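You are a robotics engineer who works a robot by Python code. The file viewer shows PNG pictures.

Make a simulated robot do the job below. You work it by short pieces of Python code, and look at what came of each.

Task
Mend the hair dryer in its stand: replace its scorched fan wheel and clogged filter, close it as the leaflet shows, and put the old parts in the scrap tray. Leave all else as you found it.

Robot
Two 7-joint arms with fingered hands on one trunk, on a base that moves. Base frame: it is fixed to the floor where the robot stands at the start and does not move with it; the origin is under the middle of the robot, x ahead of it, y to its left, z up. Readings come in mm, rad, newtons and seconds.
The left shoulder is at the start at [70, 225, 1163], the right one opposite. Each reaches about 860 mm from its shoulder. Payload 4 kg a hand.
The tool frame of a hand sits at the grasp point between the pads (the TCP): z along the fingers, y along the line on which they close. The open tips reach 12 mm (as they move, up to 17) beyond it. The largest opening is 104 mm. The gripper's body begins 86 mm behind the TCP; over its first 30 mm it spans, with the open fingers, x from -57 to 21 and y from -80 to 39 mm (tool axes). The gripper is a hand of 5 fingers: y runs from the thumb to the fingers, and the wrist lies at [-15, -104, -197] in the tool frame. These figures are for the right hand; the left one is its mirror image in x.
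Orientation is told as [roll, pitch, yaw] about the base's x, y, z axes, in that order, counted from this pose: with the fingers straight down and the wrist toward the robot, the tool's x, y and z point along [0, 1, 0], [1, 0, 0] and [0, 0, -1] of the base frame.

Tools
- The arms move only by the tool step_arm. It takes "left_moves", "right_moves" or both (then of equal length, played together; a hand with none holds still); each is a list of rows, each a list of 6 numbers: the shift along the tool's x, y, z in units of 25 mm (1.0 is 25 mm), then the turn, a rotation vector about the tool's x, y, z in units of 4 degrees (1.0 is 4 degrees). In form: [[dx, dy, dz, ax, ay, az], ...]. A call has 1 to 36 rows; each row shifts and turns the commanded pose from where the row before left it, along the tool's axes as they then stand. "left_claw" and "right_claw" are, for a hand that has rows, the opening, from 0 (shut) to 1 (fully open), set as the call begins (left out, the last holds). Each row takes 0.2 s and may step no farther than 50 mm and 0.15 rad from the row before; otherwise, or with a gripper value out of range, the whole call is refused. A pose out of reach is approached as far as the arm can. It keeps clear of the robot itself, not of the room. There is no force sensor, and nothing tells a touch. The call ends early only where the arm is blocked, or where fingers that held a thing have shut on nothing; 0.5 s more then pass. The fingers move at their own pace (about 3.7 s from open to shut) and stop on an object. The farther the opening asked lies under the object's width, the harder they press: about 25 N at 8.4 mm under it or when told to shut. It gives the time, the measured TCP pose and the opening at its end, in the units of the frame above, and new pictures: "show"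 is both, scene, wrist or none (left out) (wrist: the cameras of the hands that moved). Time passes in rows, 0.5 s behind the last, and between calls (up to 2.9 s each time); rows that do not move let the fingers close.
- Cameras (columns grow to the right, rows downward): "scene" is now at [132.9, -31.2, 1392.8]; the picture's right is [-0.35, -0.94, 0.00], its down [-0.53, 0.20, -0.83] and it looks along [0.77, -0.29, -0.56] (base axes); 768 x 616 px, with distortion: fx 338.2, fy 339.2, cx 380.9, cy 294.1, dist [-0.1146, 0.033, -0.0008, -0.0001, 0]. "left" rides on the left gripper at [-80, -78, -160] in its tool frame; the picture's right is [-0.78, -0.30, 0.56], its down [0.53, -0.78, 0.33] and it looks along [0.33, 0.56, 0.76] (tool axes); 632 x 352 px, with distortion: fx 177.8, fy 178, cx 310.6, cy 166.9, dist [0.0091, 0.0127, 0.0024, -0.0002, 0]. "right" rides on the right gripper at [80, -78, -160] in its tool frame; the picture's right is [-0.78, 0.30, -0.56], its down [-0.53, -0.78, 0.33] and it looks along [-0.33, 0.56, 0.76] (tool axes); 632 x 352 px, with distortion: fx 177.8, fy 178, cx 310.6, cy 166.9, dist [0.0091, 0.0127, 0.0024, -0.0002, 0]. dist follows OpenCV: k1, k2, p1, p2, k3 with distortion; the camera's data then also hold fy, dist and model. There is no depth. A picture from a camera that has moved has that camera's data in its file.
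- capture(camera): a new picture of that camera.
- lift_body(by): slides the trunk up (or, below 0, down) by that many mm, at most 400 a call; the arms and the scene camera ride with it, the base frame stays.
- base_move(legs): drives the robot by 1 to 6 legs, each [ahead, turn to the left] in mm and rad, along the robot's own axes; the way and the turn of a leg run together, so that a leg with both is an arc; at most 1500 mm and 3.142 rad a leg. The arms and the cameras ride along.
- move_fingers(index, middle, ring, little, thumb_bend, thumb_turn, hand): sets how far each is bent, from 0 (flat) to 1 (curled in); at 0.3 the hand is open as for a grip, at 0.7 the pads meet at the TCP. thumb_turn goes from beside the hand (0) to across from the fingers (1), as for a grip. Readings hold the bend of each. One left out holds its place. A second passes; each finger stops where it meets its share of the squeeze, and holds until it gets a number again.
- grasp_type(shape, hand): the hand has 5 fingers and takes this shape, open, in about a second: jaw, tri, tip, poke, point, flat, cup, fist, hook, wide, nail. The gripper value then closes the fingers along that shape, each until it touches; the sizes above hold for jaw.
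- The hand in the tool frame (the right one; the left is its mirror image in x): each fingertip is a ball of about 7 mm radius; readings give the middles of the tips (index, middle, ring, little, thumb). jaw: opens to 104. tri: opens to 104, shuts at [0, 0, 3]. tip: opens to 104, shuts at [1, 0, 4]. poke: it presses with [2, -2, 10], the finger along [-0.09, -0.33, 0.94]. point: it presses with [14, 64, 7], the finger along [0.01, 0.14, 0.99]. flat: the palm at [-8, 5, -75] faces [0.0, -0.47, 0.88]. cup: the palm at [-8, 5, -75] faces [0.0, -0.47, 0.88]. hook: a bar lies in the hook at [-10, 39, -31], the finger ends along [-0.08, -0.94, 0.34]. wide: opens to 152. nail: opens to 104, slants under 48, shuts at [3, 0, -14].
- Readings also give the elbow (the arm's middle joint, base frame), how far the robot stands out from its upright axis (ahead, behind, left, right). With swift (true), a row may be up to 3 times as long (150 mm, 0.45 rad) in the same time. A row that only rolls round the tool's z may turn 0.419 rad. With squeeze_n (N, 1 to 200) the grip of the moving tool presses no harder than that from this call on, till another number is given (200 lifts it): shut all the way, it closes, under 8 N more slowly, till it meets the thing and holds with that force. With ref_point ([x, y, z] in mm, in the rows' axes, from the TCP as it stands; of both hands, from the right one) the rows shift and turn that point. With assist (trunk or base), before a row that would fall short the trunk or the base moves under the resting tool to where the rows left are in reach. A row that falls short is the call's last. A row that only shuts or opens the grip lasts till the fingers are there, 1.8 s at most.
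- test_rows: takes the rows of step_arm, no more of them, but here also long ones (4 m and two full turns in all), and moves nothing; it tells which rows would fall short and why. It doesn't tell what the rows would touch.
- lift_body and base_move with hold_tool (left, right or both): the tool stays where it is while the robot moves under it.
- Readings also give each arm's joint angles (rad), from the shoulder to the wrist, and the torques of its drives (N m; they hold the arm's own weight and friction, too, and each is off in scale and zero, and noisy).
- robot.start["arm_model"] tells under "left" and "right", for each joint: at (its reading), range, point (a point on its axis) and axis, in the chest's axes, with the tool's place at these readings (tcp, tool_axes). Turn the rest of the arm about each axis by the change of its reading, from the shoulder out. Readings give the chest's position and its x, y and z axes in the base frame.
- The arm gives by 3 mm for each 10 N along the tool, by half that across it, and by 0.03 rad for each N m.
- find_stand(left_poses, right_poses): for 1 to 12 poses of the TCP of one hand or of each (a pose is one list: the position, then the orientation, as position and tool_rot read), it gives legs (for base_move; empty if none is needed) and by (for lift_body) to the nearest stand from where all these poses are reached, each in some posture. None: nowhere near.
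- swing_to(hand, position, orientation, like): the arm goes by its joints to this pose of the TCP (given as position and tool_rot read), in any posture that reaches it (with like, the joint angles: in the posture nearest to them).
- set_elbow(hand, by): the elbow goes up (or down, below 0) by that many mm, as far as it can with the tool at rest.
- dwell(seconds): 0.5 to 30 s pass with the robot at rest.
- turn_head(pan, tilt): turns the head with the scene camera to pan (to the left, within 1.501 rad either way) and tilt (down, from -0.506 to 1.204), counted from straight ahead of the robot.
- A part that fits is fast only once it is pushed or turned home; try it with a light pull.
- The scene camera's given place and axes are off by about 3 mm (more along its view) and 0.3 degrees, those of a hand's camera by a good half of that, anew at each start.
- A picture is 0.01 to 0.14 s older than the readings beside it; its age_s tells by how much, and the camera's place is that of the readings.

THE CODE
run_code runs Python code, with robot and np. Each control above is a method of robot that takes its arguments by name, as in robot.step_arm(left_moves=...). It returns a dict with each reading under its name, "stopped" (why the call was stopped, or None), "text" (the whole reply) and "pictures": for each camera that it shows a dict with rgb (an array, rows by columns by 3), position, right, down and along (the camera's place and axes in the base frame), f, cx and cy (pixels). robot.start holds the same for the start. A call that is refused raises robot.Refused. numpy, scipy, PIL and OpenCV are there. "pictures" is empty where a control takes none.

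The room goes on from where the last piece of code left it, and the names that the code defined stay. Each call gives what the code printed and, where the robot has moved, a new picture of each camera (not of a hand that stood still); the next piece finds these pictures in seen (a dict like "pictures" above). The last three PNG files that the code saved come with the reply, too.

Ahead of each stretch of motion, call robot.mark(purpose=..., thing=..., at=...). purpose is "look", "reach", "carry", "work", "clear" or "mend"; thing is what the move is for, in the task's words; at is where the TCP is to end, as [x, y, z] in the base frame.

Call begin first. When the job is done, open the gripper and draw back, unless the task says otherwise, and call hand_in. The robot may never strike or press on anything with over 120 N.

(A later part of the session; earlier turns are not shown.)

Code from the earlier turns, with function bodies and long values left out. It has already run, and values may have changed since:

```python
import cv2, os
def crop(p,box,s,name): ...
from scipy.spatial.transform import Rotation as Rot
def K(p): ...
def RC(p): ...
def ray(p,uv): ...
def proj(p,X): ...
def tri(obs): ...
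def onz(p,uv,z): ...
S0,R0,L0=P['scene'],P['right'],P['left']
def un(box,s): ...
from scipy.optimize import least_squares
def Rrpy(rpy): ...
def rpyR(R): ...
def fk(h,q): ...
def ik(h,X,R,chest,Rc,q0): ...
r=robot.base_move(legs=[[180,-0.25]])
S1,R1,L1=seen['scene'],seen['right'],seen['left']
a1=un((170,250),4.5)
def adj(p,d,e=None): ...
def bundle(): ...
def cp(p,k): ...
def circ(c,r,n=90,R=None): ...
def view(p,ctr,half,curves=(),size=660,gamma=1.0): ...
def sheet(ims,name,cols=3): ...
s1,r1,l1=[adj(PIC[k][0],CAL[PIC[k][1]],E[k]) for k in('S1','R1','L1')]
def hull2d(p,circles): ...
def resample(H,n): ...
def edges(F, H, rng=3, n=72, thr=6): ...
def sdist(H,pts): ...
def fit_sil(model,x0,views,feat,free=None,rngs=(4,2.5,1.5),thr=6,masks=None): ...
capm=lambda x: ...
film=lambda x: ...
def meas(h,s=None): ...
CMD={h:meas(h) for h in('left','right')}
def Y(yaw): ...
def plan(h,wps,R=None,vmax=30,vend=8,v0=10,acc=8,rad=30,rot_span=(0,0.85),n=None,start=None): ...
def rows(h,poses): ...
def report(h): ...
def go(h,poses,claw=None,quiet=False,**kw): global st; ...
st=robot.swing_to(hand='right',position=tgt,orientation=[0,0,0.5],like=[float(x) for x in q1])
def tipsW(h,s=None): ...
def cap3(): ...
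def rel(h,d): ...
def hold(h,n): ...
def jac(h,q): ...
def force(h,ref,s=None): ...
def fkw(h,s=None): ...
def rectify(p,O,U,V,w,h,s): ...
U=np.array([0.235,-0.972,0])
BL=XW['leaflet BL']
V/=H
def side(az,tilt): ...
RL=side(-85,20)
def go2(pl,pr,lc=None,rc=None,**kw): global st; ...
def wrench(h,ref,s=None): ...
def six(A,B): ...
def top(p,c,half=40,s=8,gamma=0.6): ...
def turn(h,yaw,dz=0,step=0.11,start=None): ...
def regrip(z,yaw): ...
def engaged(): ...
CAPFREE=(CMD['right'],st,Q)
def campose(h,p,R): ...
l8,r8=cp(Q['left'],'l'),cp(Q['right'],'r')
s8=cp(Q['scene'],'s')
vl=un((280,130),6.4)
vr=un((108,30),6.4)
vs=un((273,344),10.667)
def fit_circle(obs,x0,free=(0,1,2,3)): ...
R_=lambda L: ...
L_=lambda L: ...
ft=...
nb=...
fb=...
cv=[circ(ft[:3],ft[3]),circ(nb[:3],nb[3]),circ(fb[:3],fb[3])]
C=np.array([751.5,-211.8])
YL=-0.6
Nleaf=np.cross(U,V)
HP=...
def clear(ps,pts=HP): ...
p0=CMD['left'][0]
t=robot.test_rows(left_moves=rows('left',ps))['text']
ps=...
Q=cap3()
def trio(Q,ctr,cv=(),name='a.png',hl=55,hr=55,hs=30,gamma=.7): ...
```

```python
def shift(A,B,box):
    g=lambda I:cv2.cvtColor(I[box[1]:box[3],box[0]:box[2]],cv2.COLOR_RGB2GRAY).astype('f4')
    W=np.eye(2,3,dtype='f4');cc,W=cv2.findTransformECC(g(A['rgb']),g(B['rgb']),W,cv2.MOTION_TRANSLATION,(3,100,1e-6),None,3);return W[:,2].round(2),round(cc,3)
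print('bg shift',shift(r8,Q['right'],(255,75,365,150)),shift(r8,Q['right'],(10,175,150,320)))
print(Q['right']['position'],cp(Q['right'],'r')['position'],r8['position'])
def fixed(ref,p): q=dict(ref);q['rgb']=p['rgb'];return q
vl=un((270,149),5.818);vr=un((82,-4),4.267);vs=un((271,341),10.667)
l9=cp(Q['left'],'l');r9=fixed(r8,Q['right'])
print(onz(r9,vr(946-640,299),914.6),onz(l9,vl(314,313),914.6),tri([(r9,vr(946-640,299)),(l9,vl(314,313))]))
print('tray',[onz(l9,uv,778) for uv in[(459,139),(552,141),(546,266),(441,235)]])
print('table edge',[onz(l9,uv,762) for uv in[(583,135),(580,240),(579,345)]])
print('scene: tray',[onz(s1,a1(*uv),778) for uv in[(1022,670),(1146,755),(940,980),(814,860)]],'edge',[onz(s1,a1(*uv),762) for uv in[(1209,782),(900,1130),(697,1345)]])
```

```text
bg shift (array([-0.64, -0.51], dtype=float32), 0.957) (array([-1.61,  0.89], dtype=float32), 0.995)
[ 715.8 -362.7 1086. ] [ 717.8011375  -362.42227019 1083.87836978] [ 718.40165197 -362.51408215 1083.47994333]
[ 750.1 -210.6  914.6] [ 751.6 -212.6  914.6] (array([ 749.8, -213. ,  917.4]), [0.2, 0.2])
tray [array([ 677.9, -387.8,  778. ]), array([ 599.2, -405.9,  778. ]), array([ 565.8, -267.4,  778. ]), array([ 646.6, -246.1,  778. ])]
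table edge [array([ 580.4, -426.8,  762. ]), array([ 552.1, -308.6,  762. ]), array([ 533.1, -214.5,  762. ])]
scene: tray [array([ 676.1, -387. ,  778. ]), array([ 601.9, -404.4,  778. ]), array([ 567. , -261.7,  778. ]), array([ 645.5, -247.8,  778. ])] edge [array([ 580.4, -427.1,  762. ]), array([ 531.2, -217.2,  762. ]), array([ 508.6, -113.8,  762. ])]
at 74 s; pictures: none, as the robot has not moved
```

```python
C=np.array([751.4,-212.0])
go('left',plan('left',[[*C,912.0]],vmax=10,vend=4),claw=0.58,quiet=True)
report('left');print(fkw('left'))
go('left',hold('left',1)*5,claw=0.0,squeeze_n=8)
Qg=cap3();FILG=(CMD['left'],st,Qg)
robot.mark(purpose='carry',thing='clogged filter',at=[627,-347,777])
go('left',plan('left',[[*C,938]],v0=4,acc=3,vmax=10,vend=10))
Q=cap3()
trio(Qg,[*C,910],[tipsW('left',FILG[1])],'a.png',hr=75);trio(Q,[*C,915],[],'b.png',hr=75)
```

```text
left t 75.1 pos [ 751.5 -212.3  910.7] err [ 0.1 -0.3 -1.3] rot [0.001, 0.0, -0.599] w 59.2 stopped None
  tips [[-9.1, 36.7, 3.5], [9.7, 37.2, 3.8], [24.5, -6.7, -55.4], [35.4, -8.3, -62.4], [-0.2, -37.7, 3.0]] bend [0.47, 0.47, 0.95, 0.96, 0.47, 1.0]
  q [1.075, 0.182, -1.061, 1.517, 0.592, -1.422, 0.726] tq [16.43, -1.09, 5.63, 3.94, -0.77, 0.75, 0.06] elbow [596.5, 144.5, 1016.9]
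[ 751.4 -211.4  910.8]
left t 77.0 pos [ 751.5 -212.4  911. ] err [ 0.1 -0.4 -1. ] rot [0.001, -0.002, -0.599] w 41.7 stopped None
  tips [[-8.6, 27.5, 3.9], [9.5, 26.5, 3.9], [25.0, -7.6, -62.9], [35.7, -7.0, -68.5], [-0.2, -30.0, 3.6]] bend [0.54, 0.55, 1.0, 1.0, 0.54, 1.0]
  q [1.075, 0.182, -1.061, 1.517, 0.592, -1.422, 0.726] tq [16.12, -1.2, 5.41, 3.68, -0.74, 0.65, 0.06] elbow [596.8, 145.9, 1013.7]
left t 78.2 pos [ 751.8 -212.2  938.1] err [ 0.4 -0.2  0.1] rot [0.001, 0.0, -0.599] w 41.5 stopped None
  tips [[-8.6, 27.5, 3.9], [9.5, 26.5, 3.9], [24.5, -4.7, -65.6], [37.3, -6.6, -70.7], [-0.2, -30.0, 3.6]] bend [0.55, 0.55, 1.0, 1.0, 0.54, 1.0]
  q [1.114, 0.173, -1.035, 1.529, 0.62, -1.473, 0.719] tq [16.72, -1.33, 6.45, 4.15, -0.71, 0.7, 0.05] elbow [598.0, 142.2, 1026.0]
at 78 s; pictures: scene, left, a.png, b.png
```

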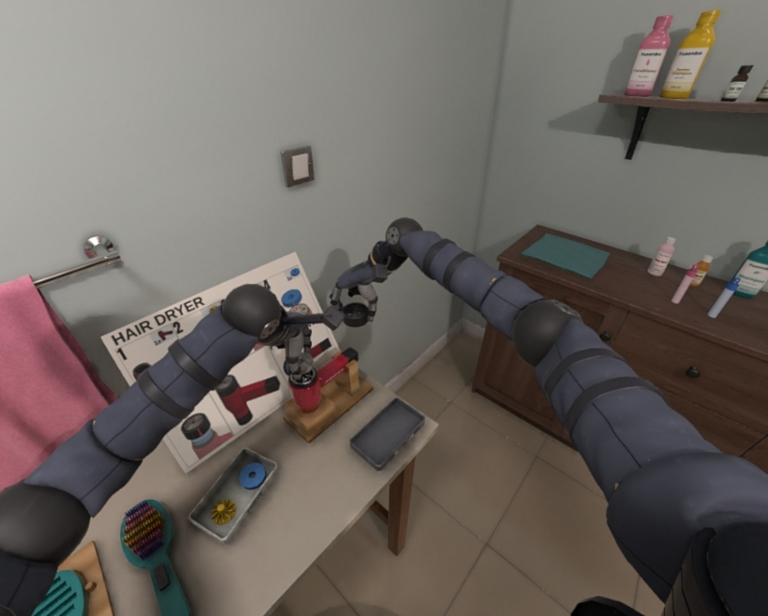

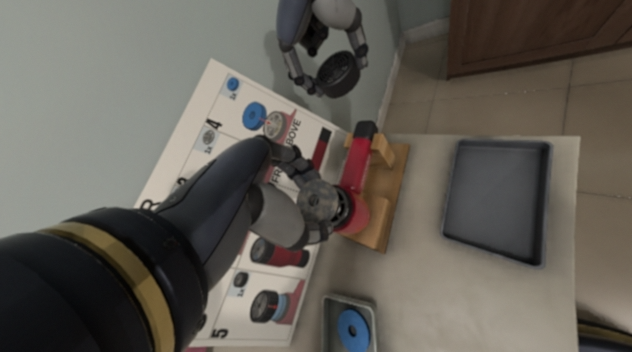

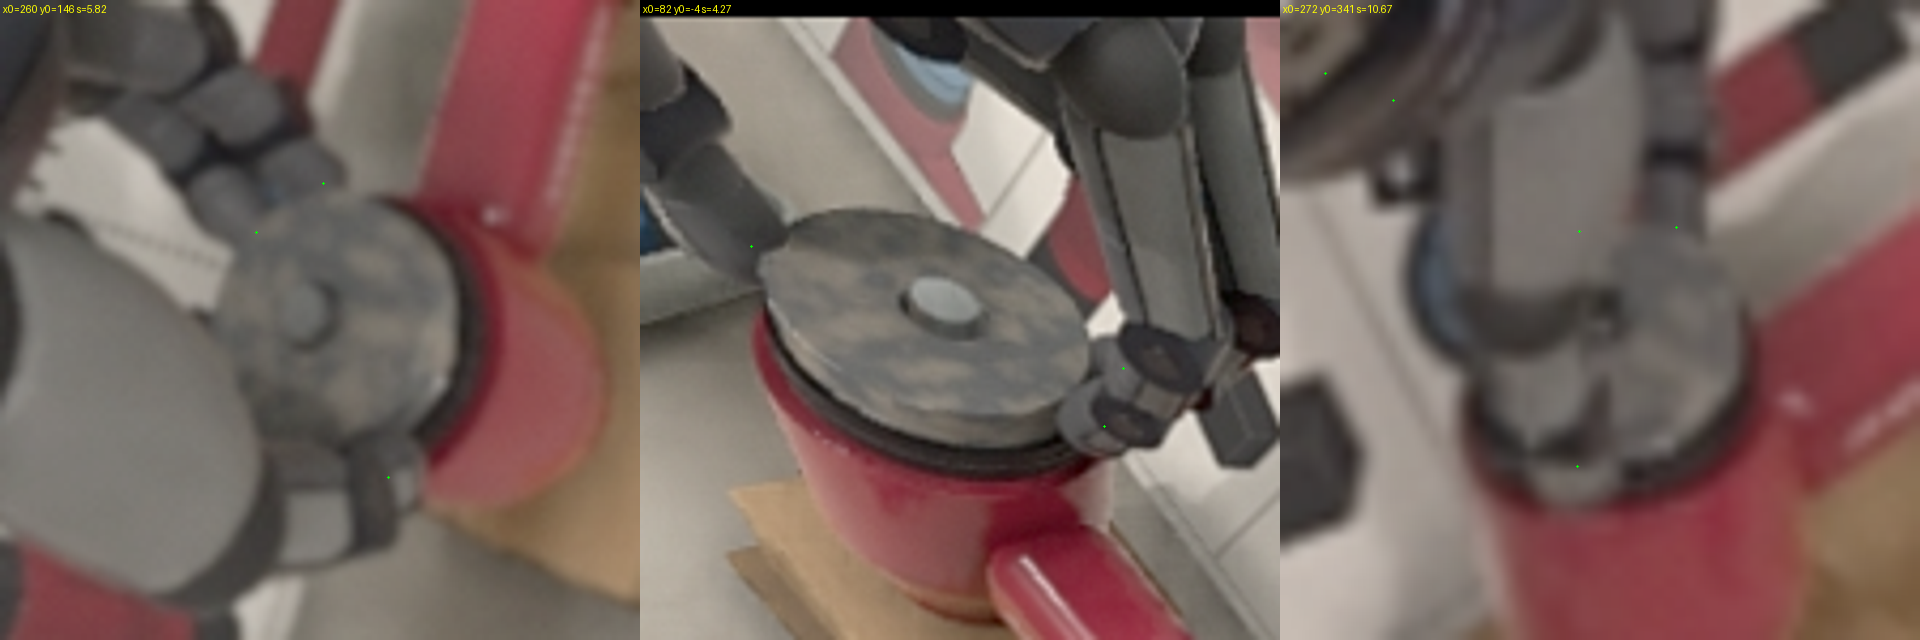

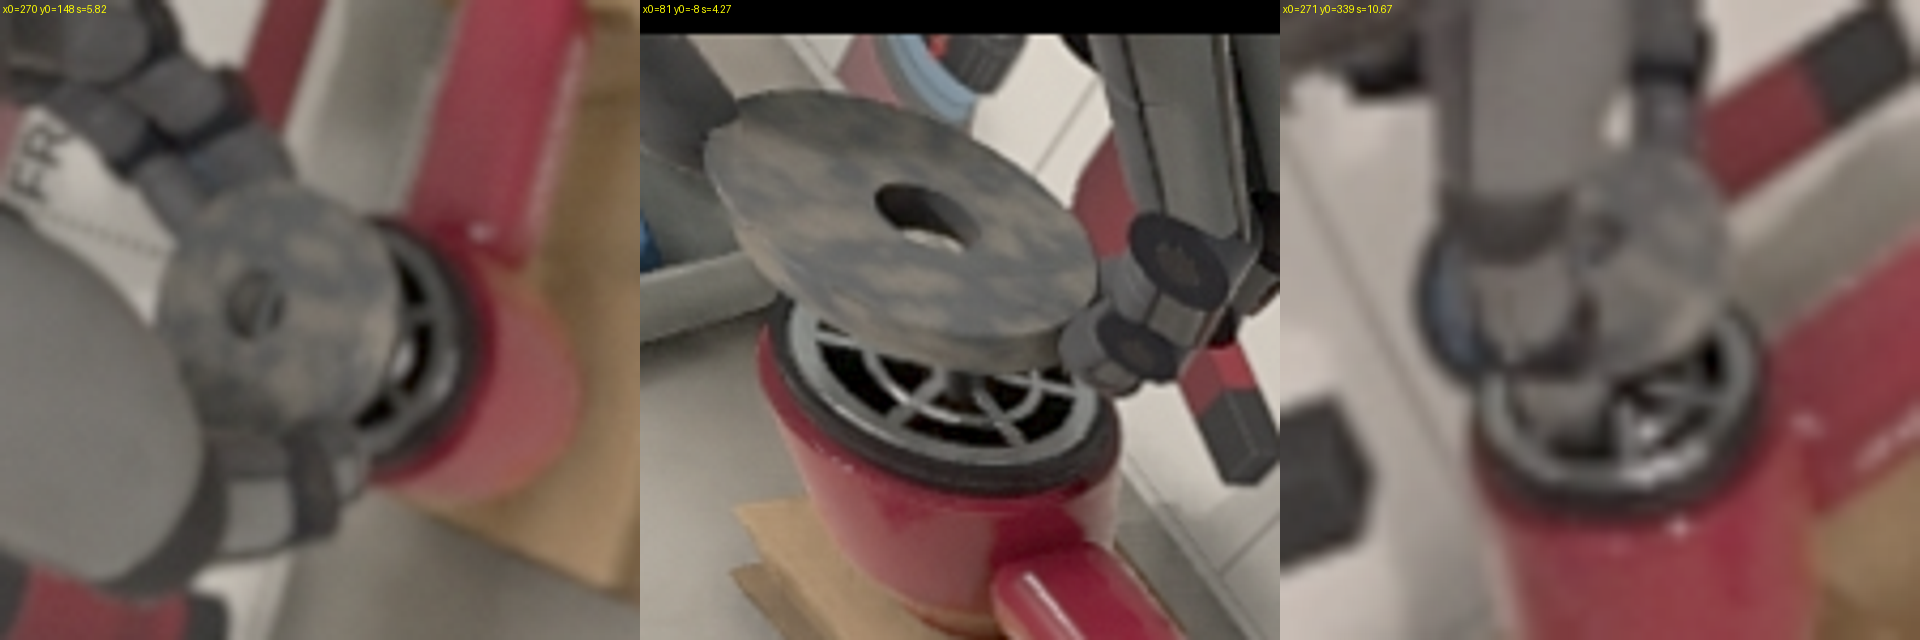

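```python
TRAY=np.array([622.5,-326.]);FT=TRAY+U[:2]*21
ps=plan('left',[[700,-265,935],[*FT,850],[*FT,778]],Y(-1.15),vmax=30,vend=5,v0=10,acc=7,rad=[40,35],rot_span=(0,0.8))
t=robot.test_rows(left_moves=rows('left',ps))['text'];print(len(ps),t)
rc=np.array([718,-362,1084.])
print(min(np.linalg.norm(p+R@v-rc) for p,R in ps for v in np.array([[-80,-78,-160],[-15,65,-70],[30,65,-70],[0,35,-105],[0,-10,-150]])))
assert 'every row' in t
go('left',ps)
Q=cap3();trio(Q,[*FT,775],[tipsW('left')],hl=80,hr=90,hs=50)
```

```text
13 every row is in reach
left fingertips at the last pose, as now bent (base frame): [[630.0, -375.0, 774.0], [646.0, -367.0, 774.0], [649.0, -332.0, 844.0], [659.0, -326.0, 848.0], [615.0, -319.0, 775.0]]
83.26670719689639
left t 81.1 pos [ 627.7 -346.9  776.5] err [ 0.3 -0.5 -1.5] rot [-0.006, 0.001, -1.153] w 41.5 stopped None
  tips [[-8.6, 27.5, 3.9], [9.5, 26.5, 3.9], [24.5, -4.7, -65.6], [37.3, -6.6, -70.7], [-0.2, -30.0, 3.6]] bend [0.55, 0.55, 1.0, 1.0, 0.54, 1.0]
  q [1.087, -0.072, -1.518, 1.206, 0.798, -0.89, 0.506] tq [14.89, -3.06, 6.16, 3.85, -0.59, 0.87, 0.05] elbow [570.2, 63.9, 1015.9]
at 81 s; pictures: scene, left, a.png
```

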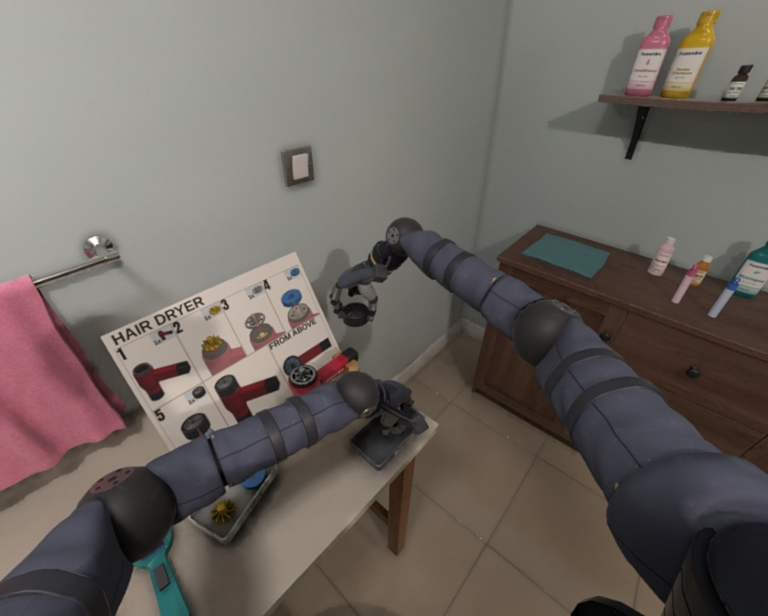

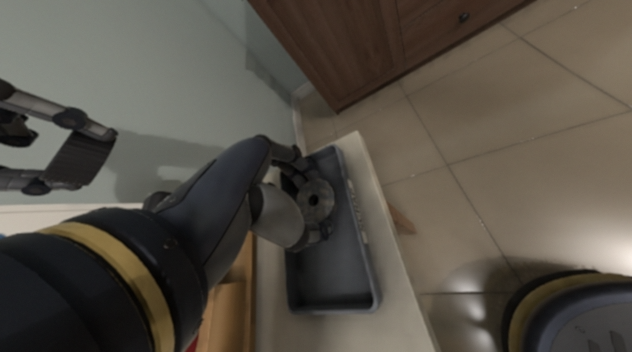

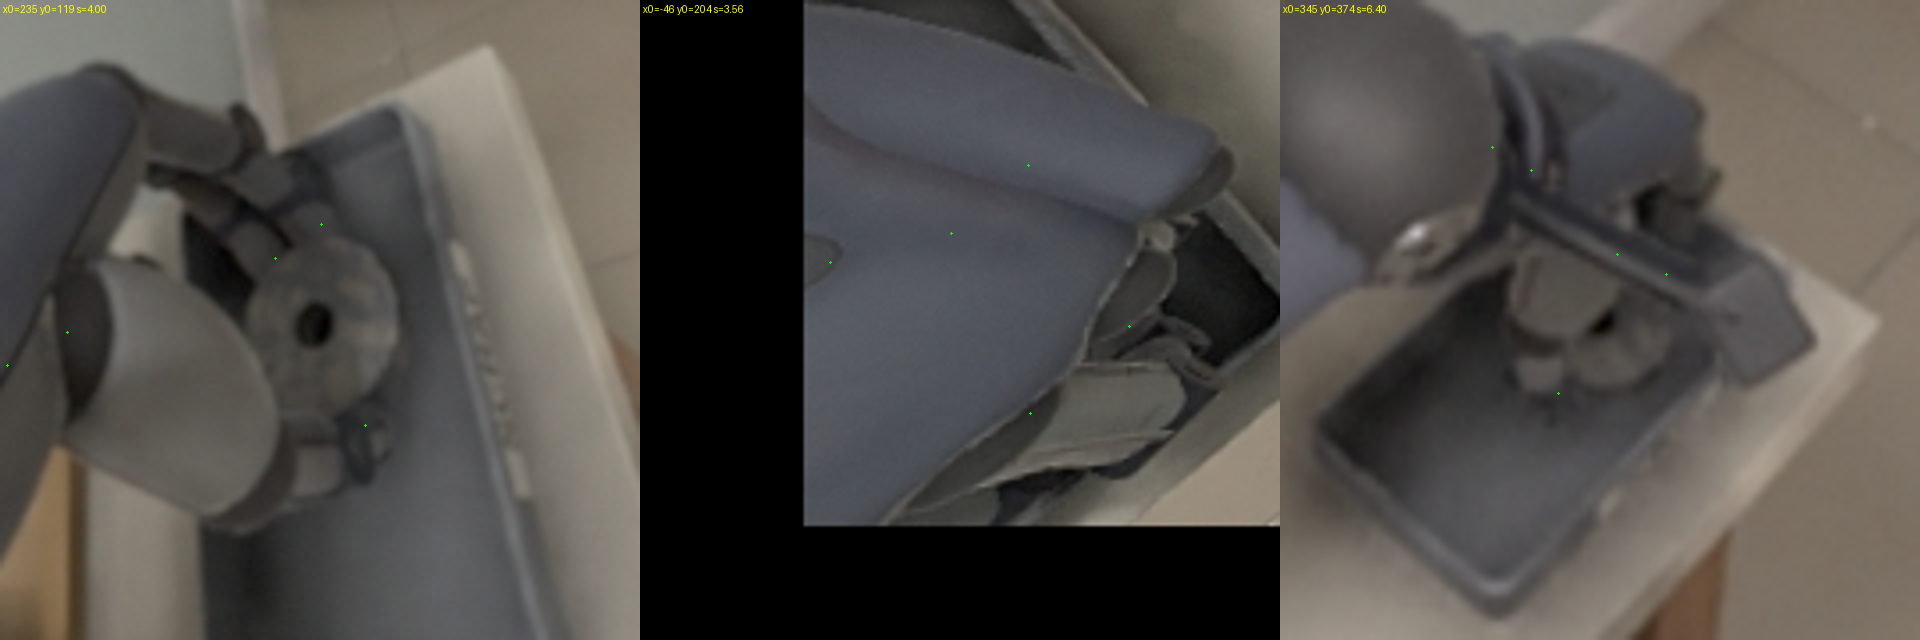

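```python
QGUARD=Q
robot.mark(purpose='clear',thing='clogged filter',at=[645,-328,860])
go('left',hold('left',2)+plan('left',[[*FT,825],[645,-328,865]],vmax=25,vend=20,v0=8,acc=8),claw=0.54,quiet=True)
robot.mark(purpose='reach',thing='fan guard',at=[751.4,-212,913])
robot.grasp_type(shape='tip',hand='left')
go('left',plan('left',[[715,-250,955],[*C,955],[*C,934]],Y(YL),vmax=20,vend=5,v0=14,acc=4,rad=[30,12],n=13),claw=0.23)
Q=cap3();print(fkw('left'))
trio(Q,[*C,912],[tipsW('left'),circ([*C,914.6],5,24),circ([*C,902.8],23.5)],hr=75)
sheet([view(cp(QGUARD['right'],'r'),[*C,900],50,[],800,.7),view(Q['left'],(495,200),80,[],800,.7)],'b.png')
```

```text
left t 88.1 pos [ 752.7 -211.9  933.2] err [ 1.3  0.1 -0.8] rot [0.002, 0.003, -0.603] w 25.4 stopped None
  tips [[0.4, 17.1, 3.3], [8.9, -2.7, -47.5], [24.7, -6.7, -55.0], [35.6, -8.5, -62.0], [0.2, -20.1, 3.4]] bend [0.61, 0.93, 0.95, 0.96, 0.6, 1.0]
  q [1.344, 0.262, -1.363, 1.52, 0.846, -1.29, 0.906] tq [17.42, -0.61, 7.39, 2.42, -0.84, 0.69, 0.07] elbow [623.7, 164.3, 1093.7]
[ 751.6 -211.7  933.3]
at 88 s; pictures: scene, left, a.png, b.png
```

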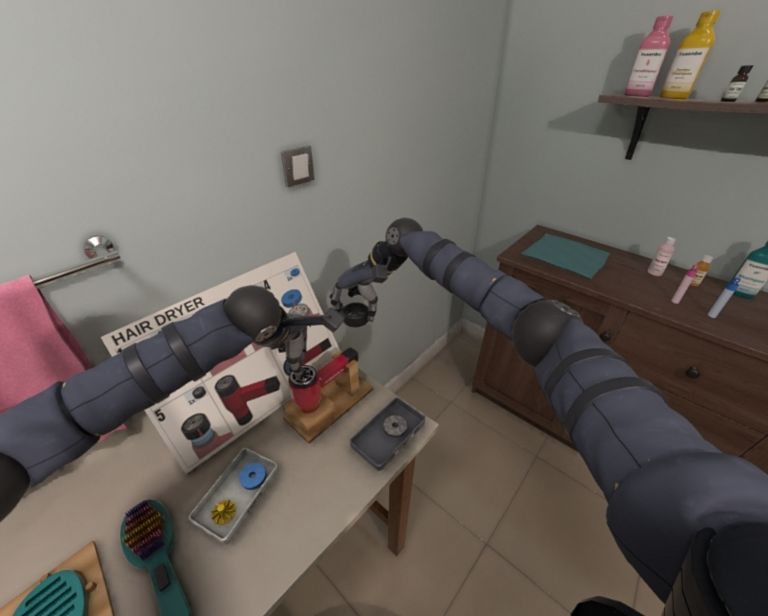

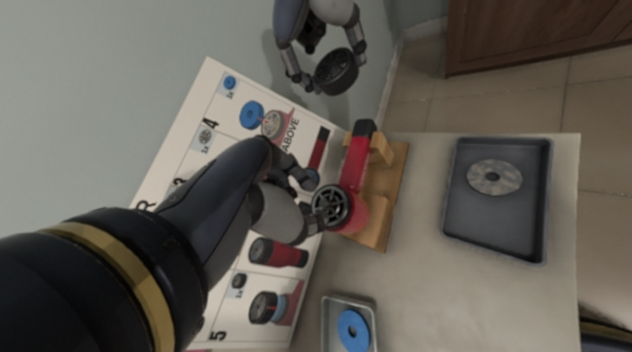

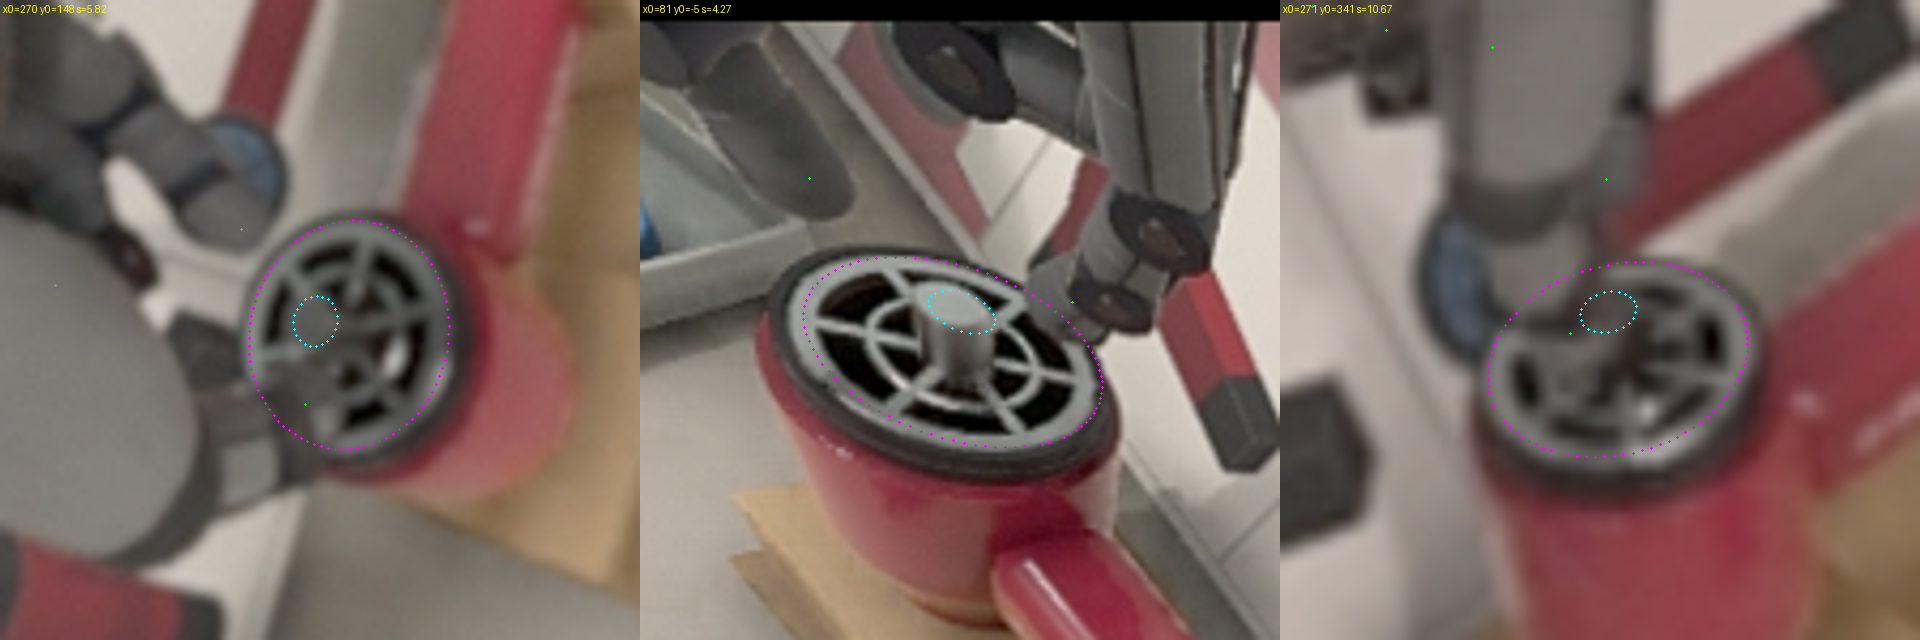

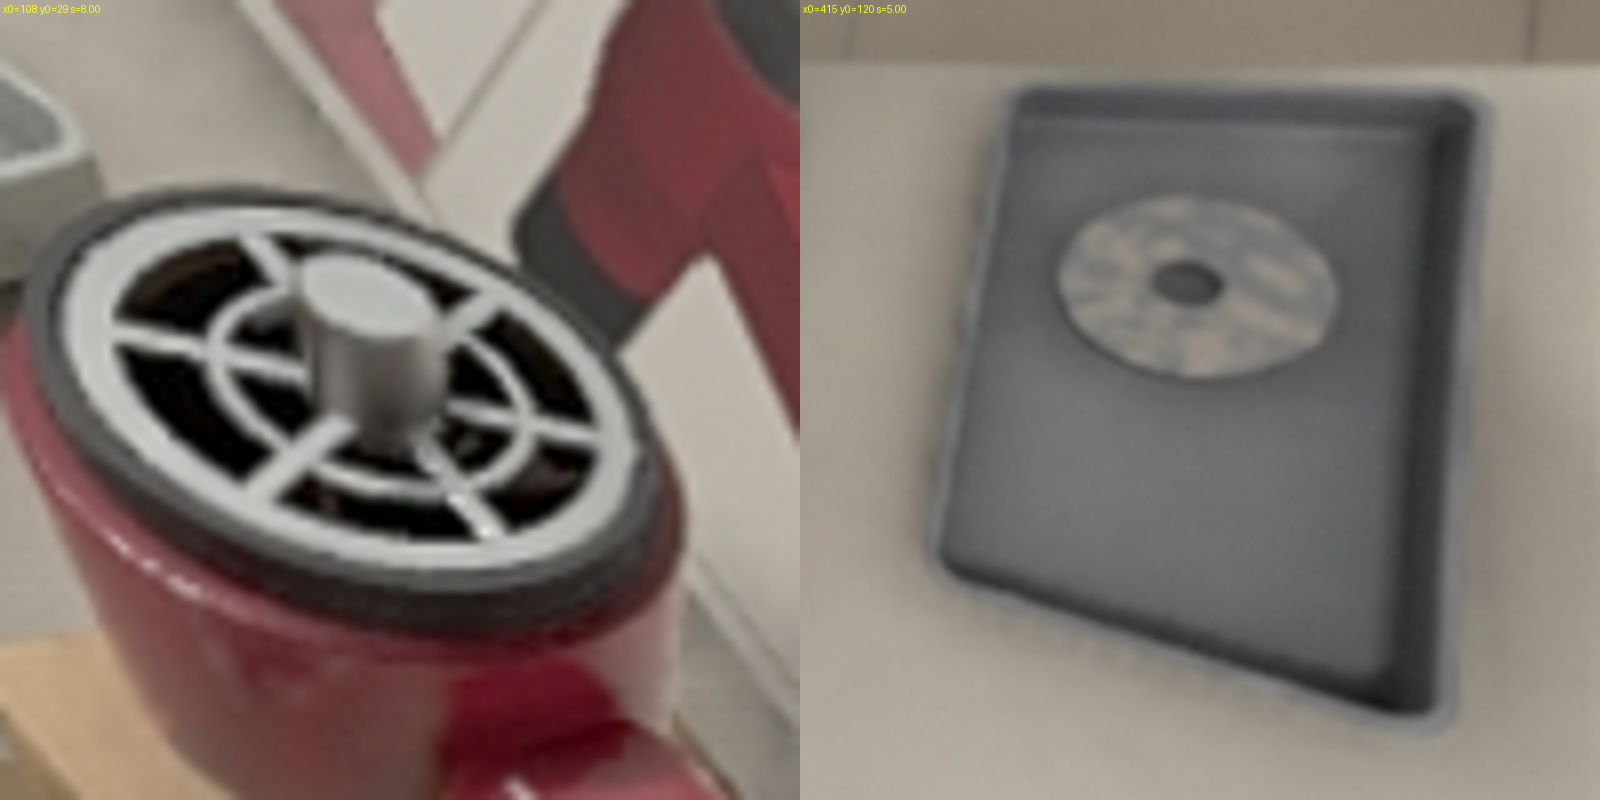

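```python
HIST=[]
def snap():
    global Q
    Q=cap3();HIST.append((Q,st,dict(CMD)));return Q
HIST+= [(Qg,FILG[1],None),(Q,st,None),({'left':L0,'right':R0},robot.start,None),({'left':L1,'right':R1},r,None),(CAPFREE[2],CAPFREE[1],None)]
go('left',plan('left',[[750.2,-211.8,915]],vmax=8,vend=4),claw=0.18)
snap();print(fkw('left'))
def mount(h):
    T=[];Rs=[]
    for q,s,_ in HIST:
        p,R=meas(h,s);T.append(R.T@(q[h]['position']-p));Rs.append(R.T@RC(q[h]))
    return np.mean(T,0),Rot.from_matrix(Rs).mean().as_matrix(),np.std(T,0)
for h in('left','right'): print(h,[x.round(3) for x in mount(h)])
trio(Q,[*C,910],[],hl=35,hr=50)
```

```text
left t 89.1 pos [ 750.8 -212.4  915.3] err [ 0.6 -0.6  0.3] rot [0.002, 0.003, -0.603] w 16.6 stopped None
  tips [[0.3, 15.6, 3.3], [8.2, -3.7, -46.8], [24.7, -6.7, -55.0], [37.7, -7.1, -62.3], [0.4, -16.8, 3.3]] bend [0.62, 0.93, 0.95, 0.96, 0.64, 1.0]
  q [1.312, 0.264, -1.377, 1.517, 0.815, -1.264, 0.916] tq [16.77, -0.32, 6.92, 2.15, -0.89, 0.72, 0.04] elbow [622.4, 163.8, 1087.3]
[ 750.7 -211.4  914.5]
left [array([ -79.951,  -76.341, -161.084]), array([[-0.777,  0.535,  0.332],
       [-0.297, -0.776,  0.556],
       [ 0.555,  0.333,  0.762]]), array([0.765, 0.386, 0.526])]
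right [array([  81.948,  -79.227, -161.086]), array([[-0.776, -0.535, -0.334],
       [ 0.297, -0.777,  0.556],
       [-0.557,  0.332,  0.761]]), array([0.956, 0.664, 0.665])]
at 89 s; pictures: scene, left, a.png
```

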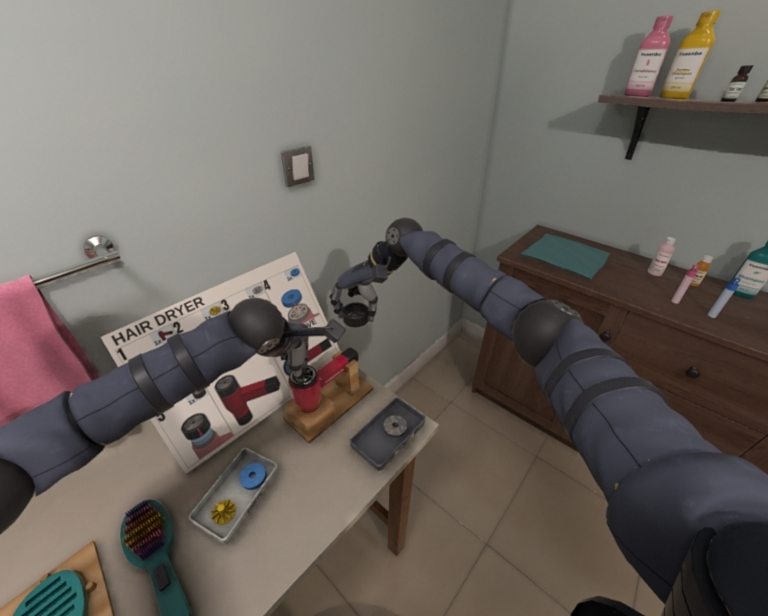

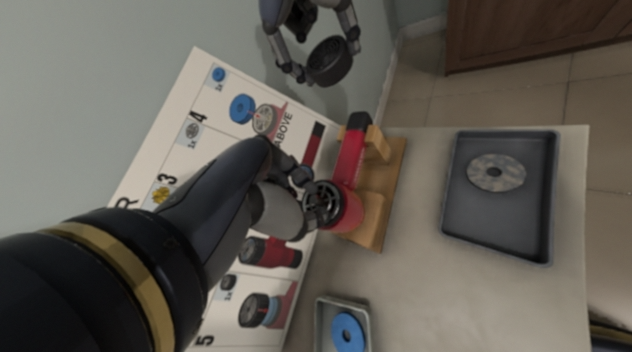

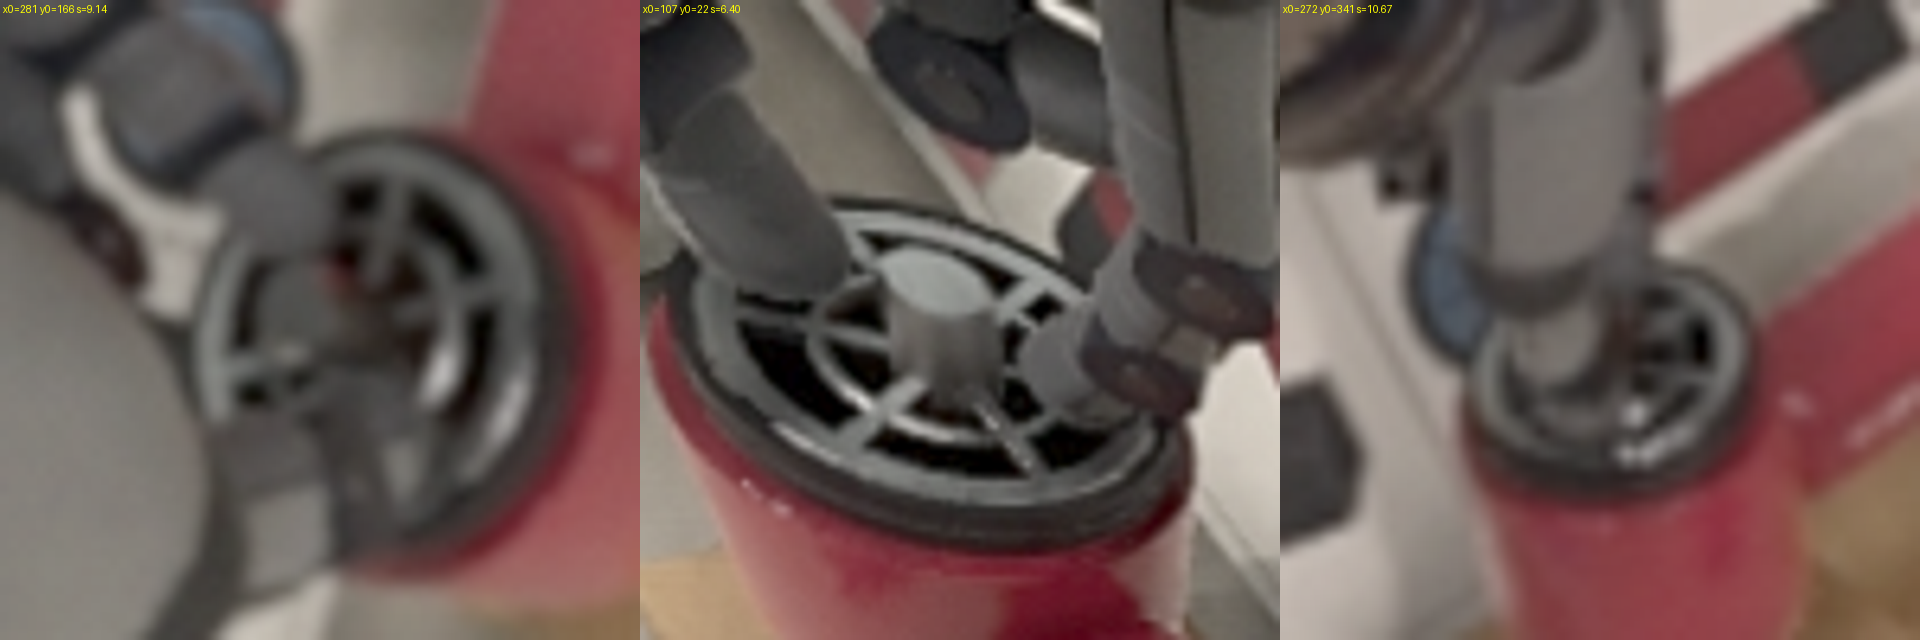

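```python
p_=(np.array([750.4,-211.9,914.0]),Y(YL))
go('left',[p_]*6,claw=0.0,squeeze_n=12)
GUARDG=(CMD['left'],st,snap());print(fkw('left'))
trio(Q,[*C,910],[],hl=35,hr=50)
robot.mark(purpose='carry',thing='fan guard',at=[630,-175,779])
go('left',plan('left',[rel('left',[0,0,14])],v0=3,acc=2,vmax=6))
snap();print(fkw('left'),force('left',GUARDG[1]))
trio(Q,[*C,910],[],'b.png',hl=35,hr=50)
```

```text
left t 90.8 pos [ 750.7 -212.2  913.9] err [ 0.3 -0.3 -0.1] rot [-0.001, 0.005, -0.605] w 9.6 stopped None
  tips [[-1.5, 11.0, 3.8], [7.7, -3.2, -56.0], [24.0, -6.7, -64.1], [35.4, -8.6, -68.3], [0.2, -11.0, 1.7]] bend [0.67, 0.99, 1.0, 1.0, 0.67, 1.0]
  q [1.309, 0.262, -1.379, 1.515, 0.812, -1.262, 0.915] tq [16.68, -0.34, 6.82, 2.26, -0.83, 0.53, 0.12] elbow [624.4, 166.7, 1085.5]
[ 750.3 -211.9  912.4]
left t 91.8 pos [ 750.4 -212.2  927.6] err [ 0.  -0.3 -0.4] rot [-0.001, 0.005, -0.605] w 9.6 stopped None
  tips [[-1.5, 11.0, 3.8], [7.9, -2.1, -58.9], [24.2, -3.8, -66.3], [36.4, -5.5, -69.7], [0.2, -11.0, 1.7]] bend [0.67, 1.0, 1.0, 1.0, 0.67, 1.0]
  q [1.328, 0.26, -1.363, 1.52, 0.831, -1.285, 0.908] tq [17.39, -0.77, 7.34, 2.36, -0.84, 0.59, 0.0] elbow [621.8, 161.9, 1089.0]
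[ 750.2 -212.4  926.3] [-0.4  0.3  1.4]
at 92 s; pictures: scene, left, a.png, b.png
```

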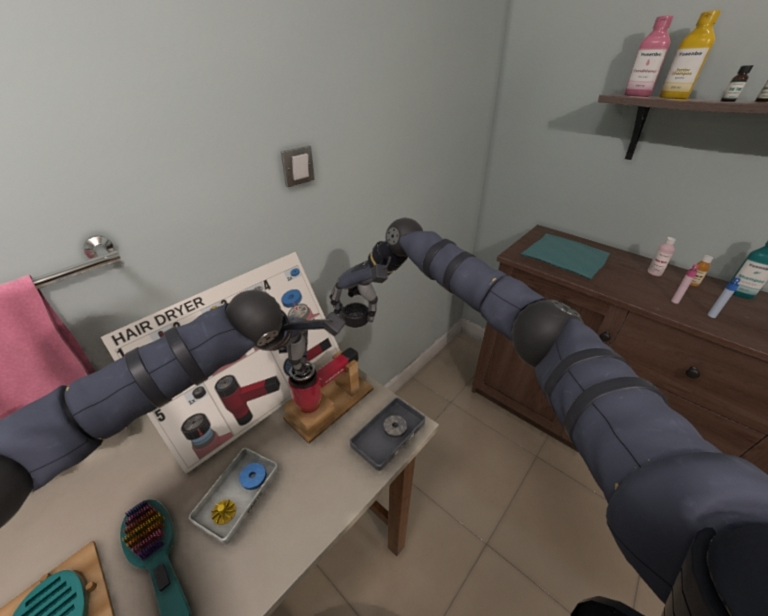

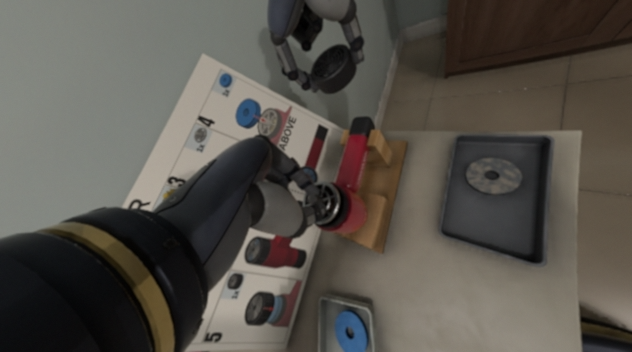

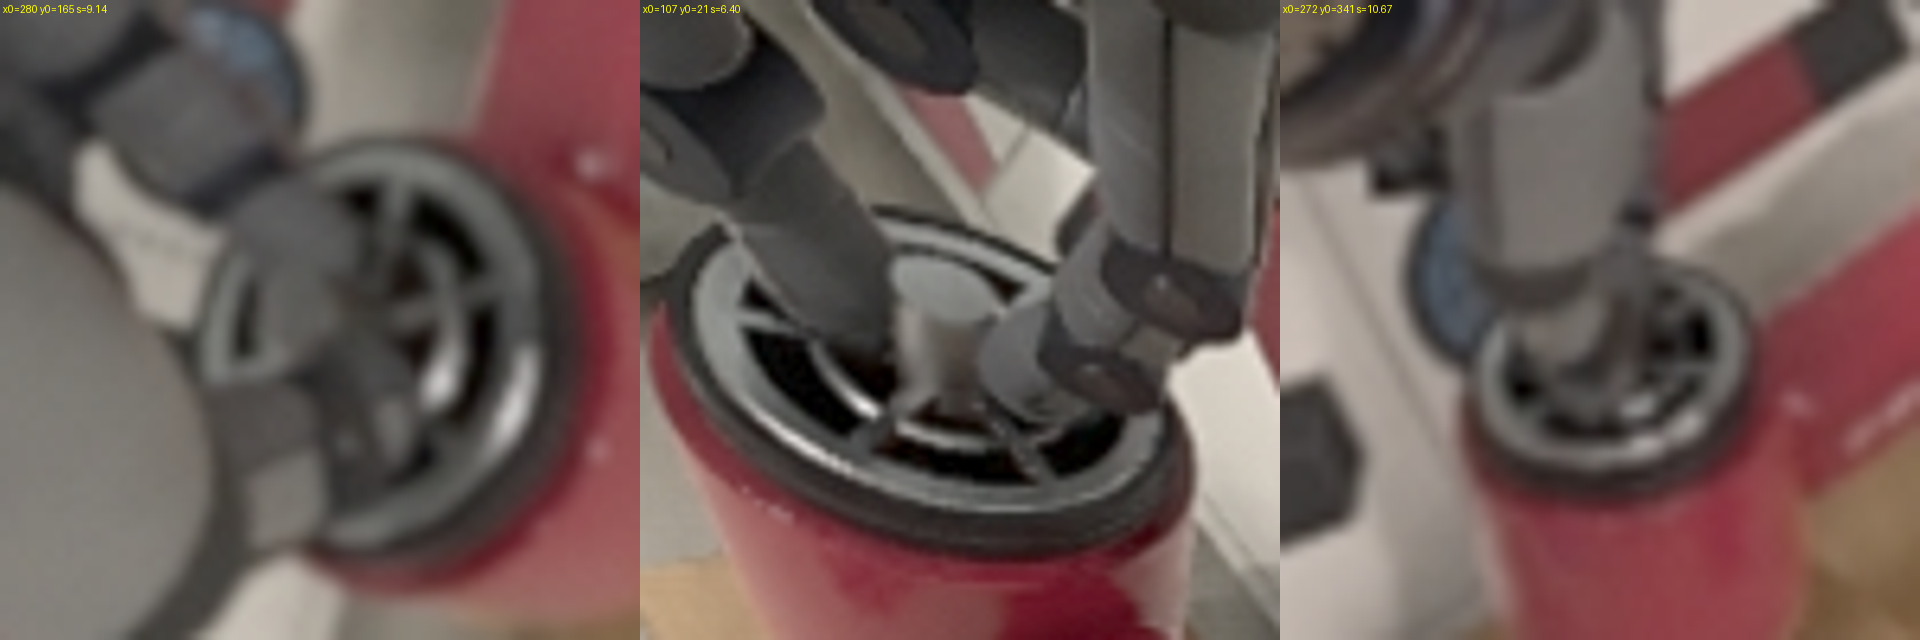

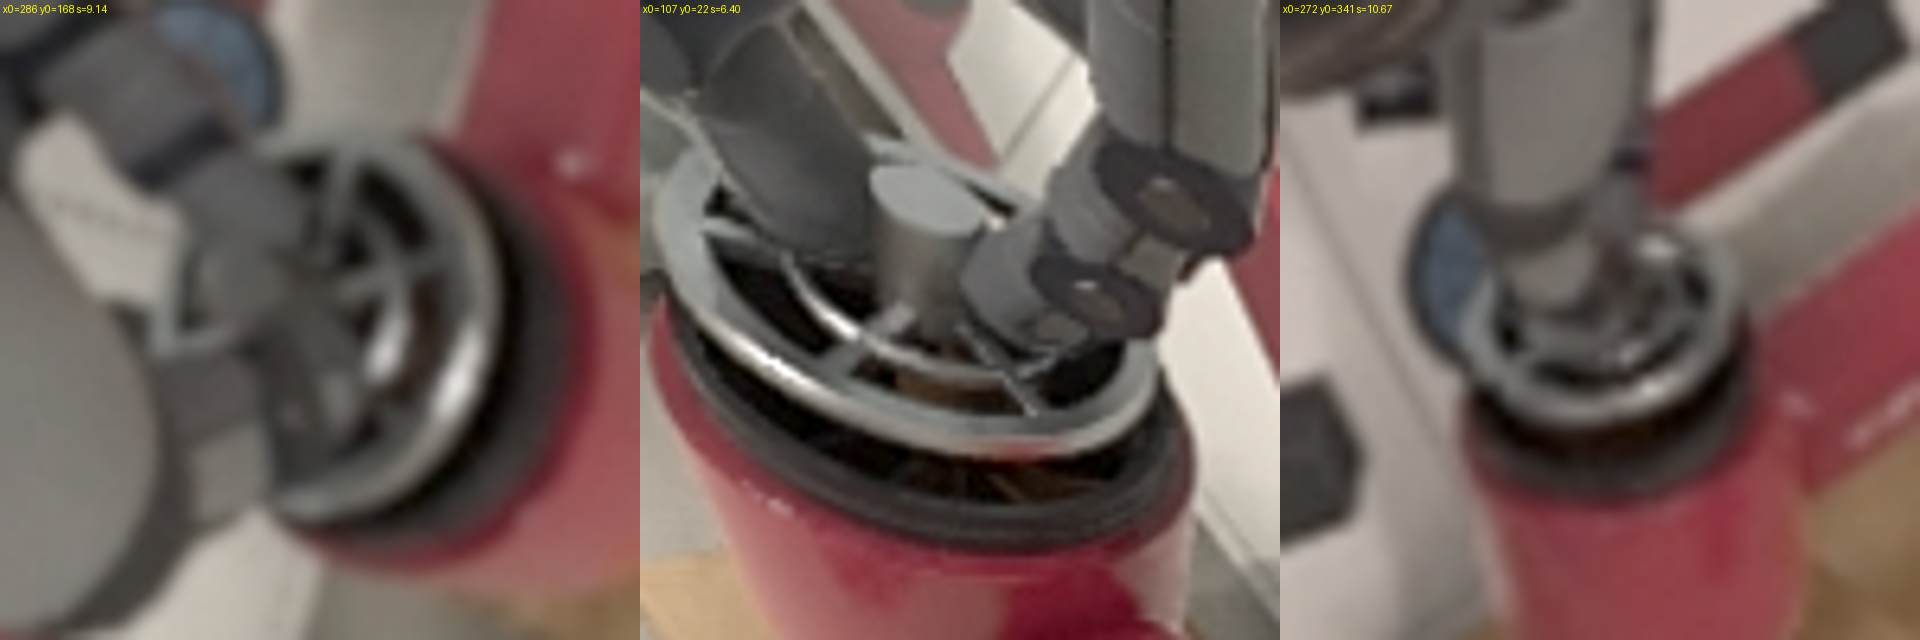

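```python
GP=np.array([628,-176.])
go('left',plan('left',[[738,-208,940],[668,-188,925],[*GP,840],[*GP,777.5]],vmax=28,vend=4,v0=8,acc=6,rad=[10,35,35]))
snap();print(fkw('left'))
trio(Q,[*GP,770],[circ([*GP,762],23.5)],hl=45,hr=60)
sheet([view(cp(Q['right'],'r'),[*C,895],50,[],900,.45),view(cp(Q['scene'],'s'),[*C,895],25,[],900,.45)],'b.png')
```

```text
left t 94.6 pos [ 628.2 -177.3  778.2] err [ 0.2 -1.3  0.7] rot [0.0, 0.004, -0.603] w 9.2 stopped None
  tips [[-1.5, 10.6, 4.4], [7.9, -2.1, -58.9], [24.2, -3.8, -66.3], [37.1, -4.9, -69.7], [0.1, -10.8, 3.3]] bend [0.67, 1.0, 1.0, 1.0, 0.67, 1.0]
  q [1.056, 0.353, -1.599, 1.836, 0.438, -1.272, 1.271] tq [13.4, -0.8, 6.31, 3.52, -1.08, 0.46, 0.13] elbow [591.5, 200.8, 1007.6]
[ 628.2 -175.7  778.3]
at 95 s; pictures: scene, left, a.png, b.png
```

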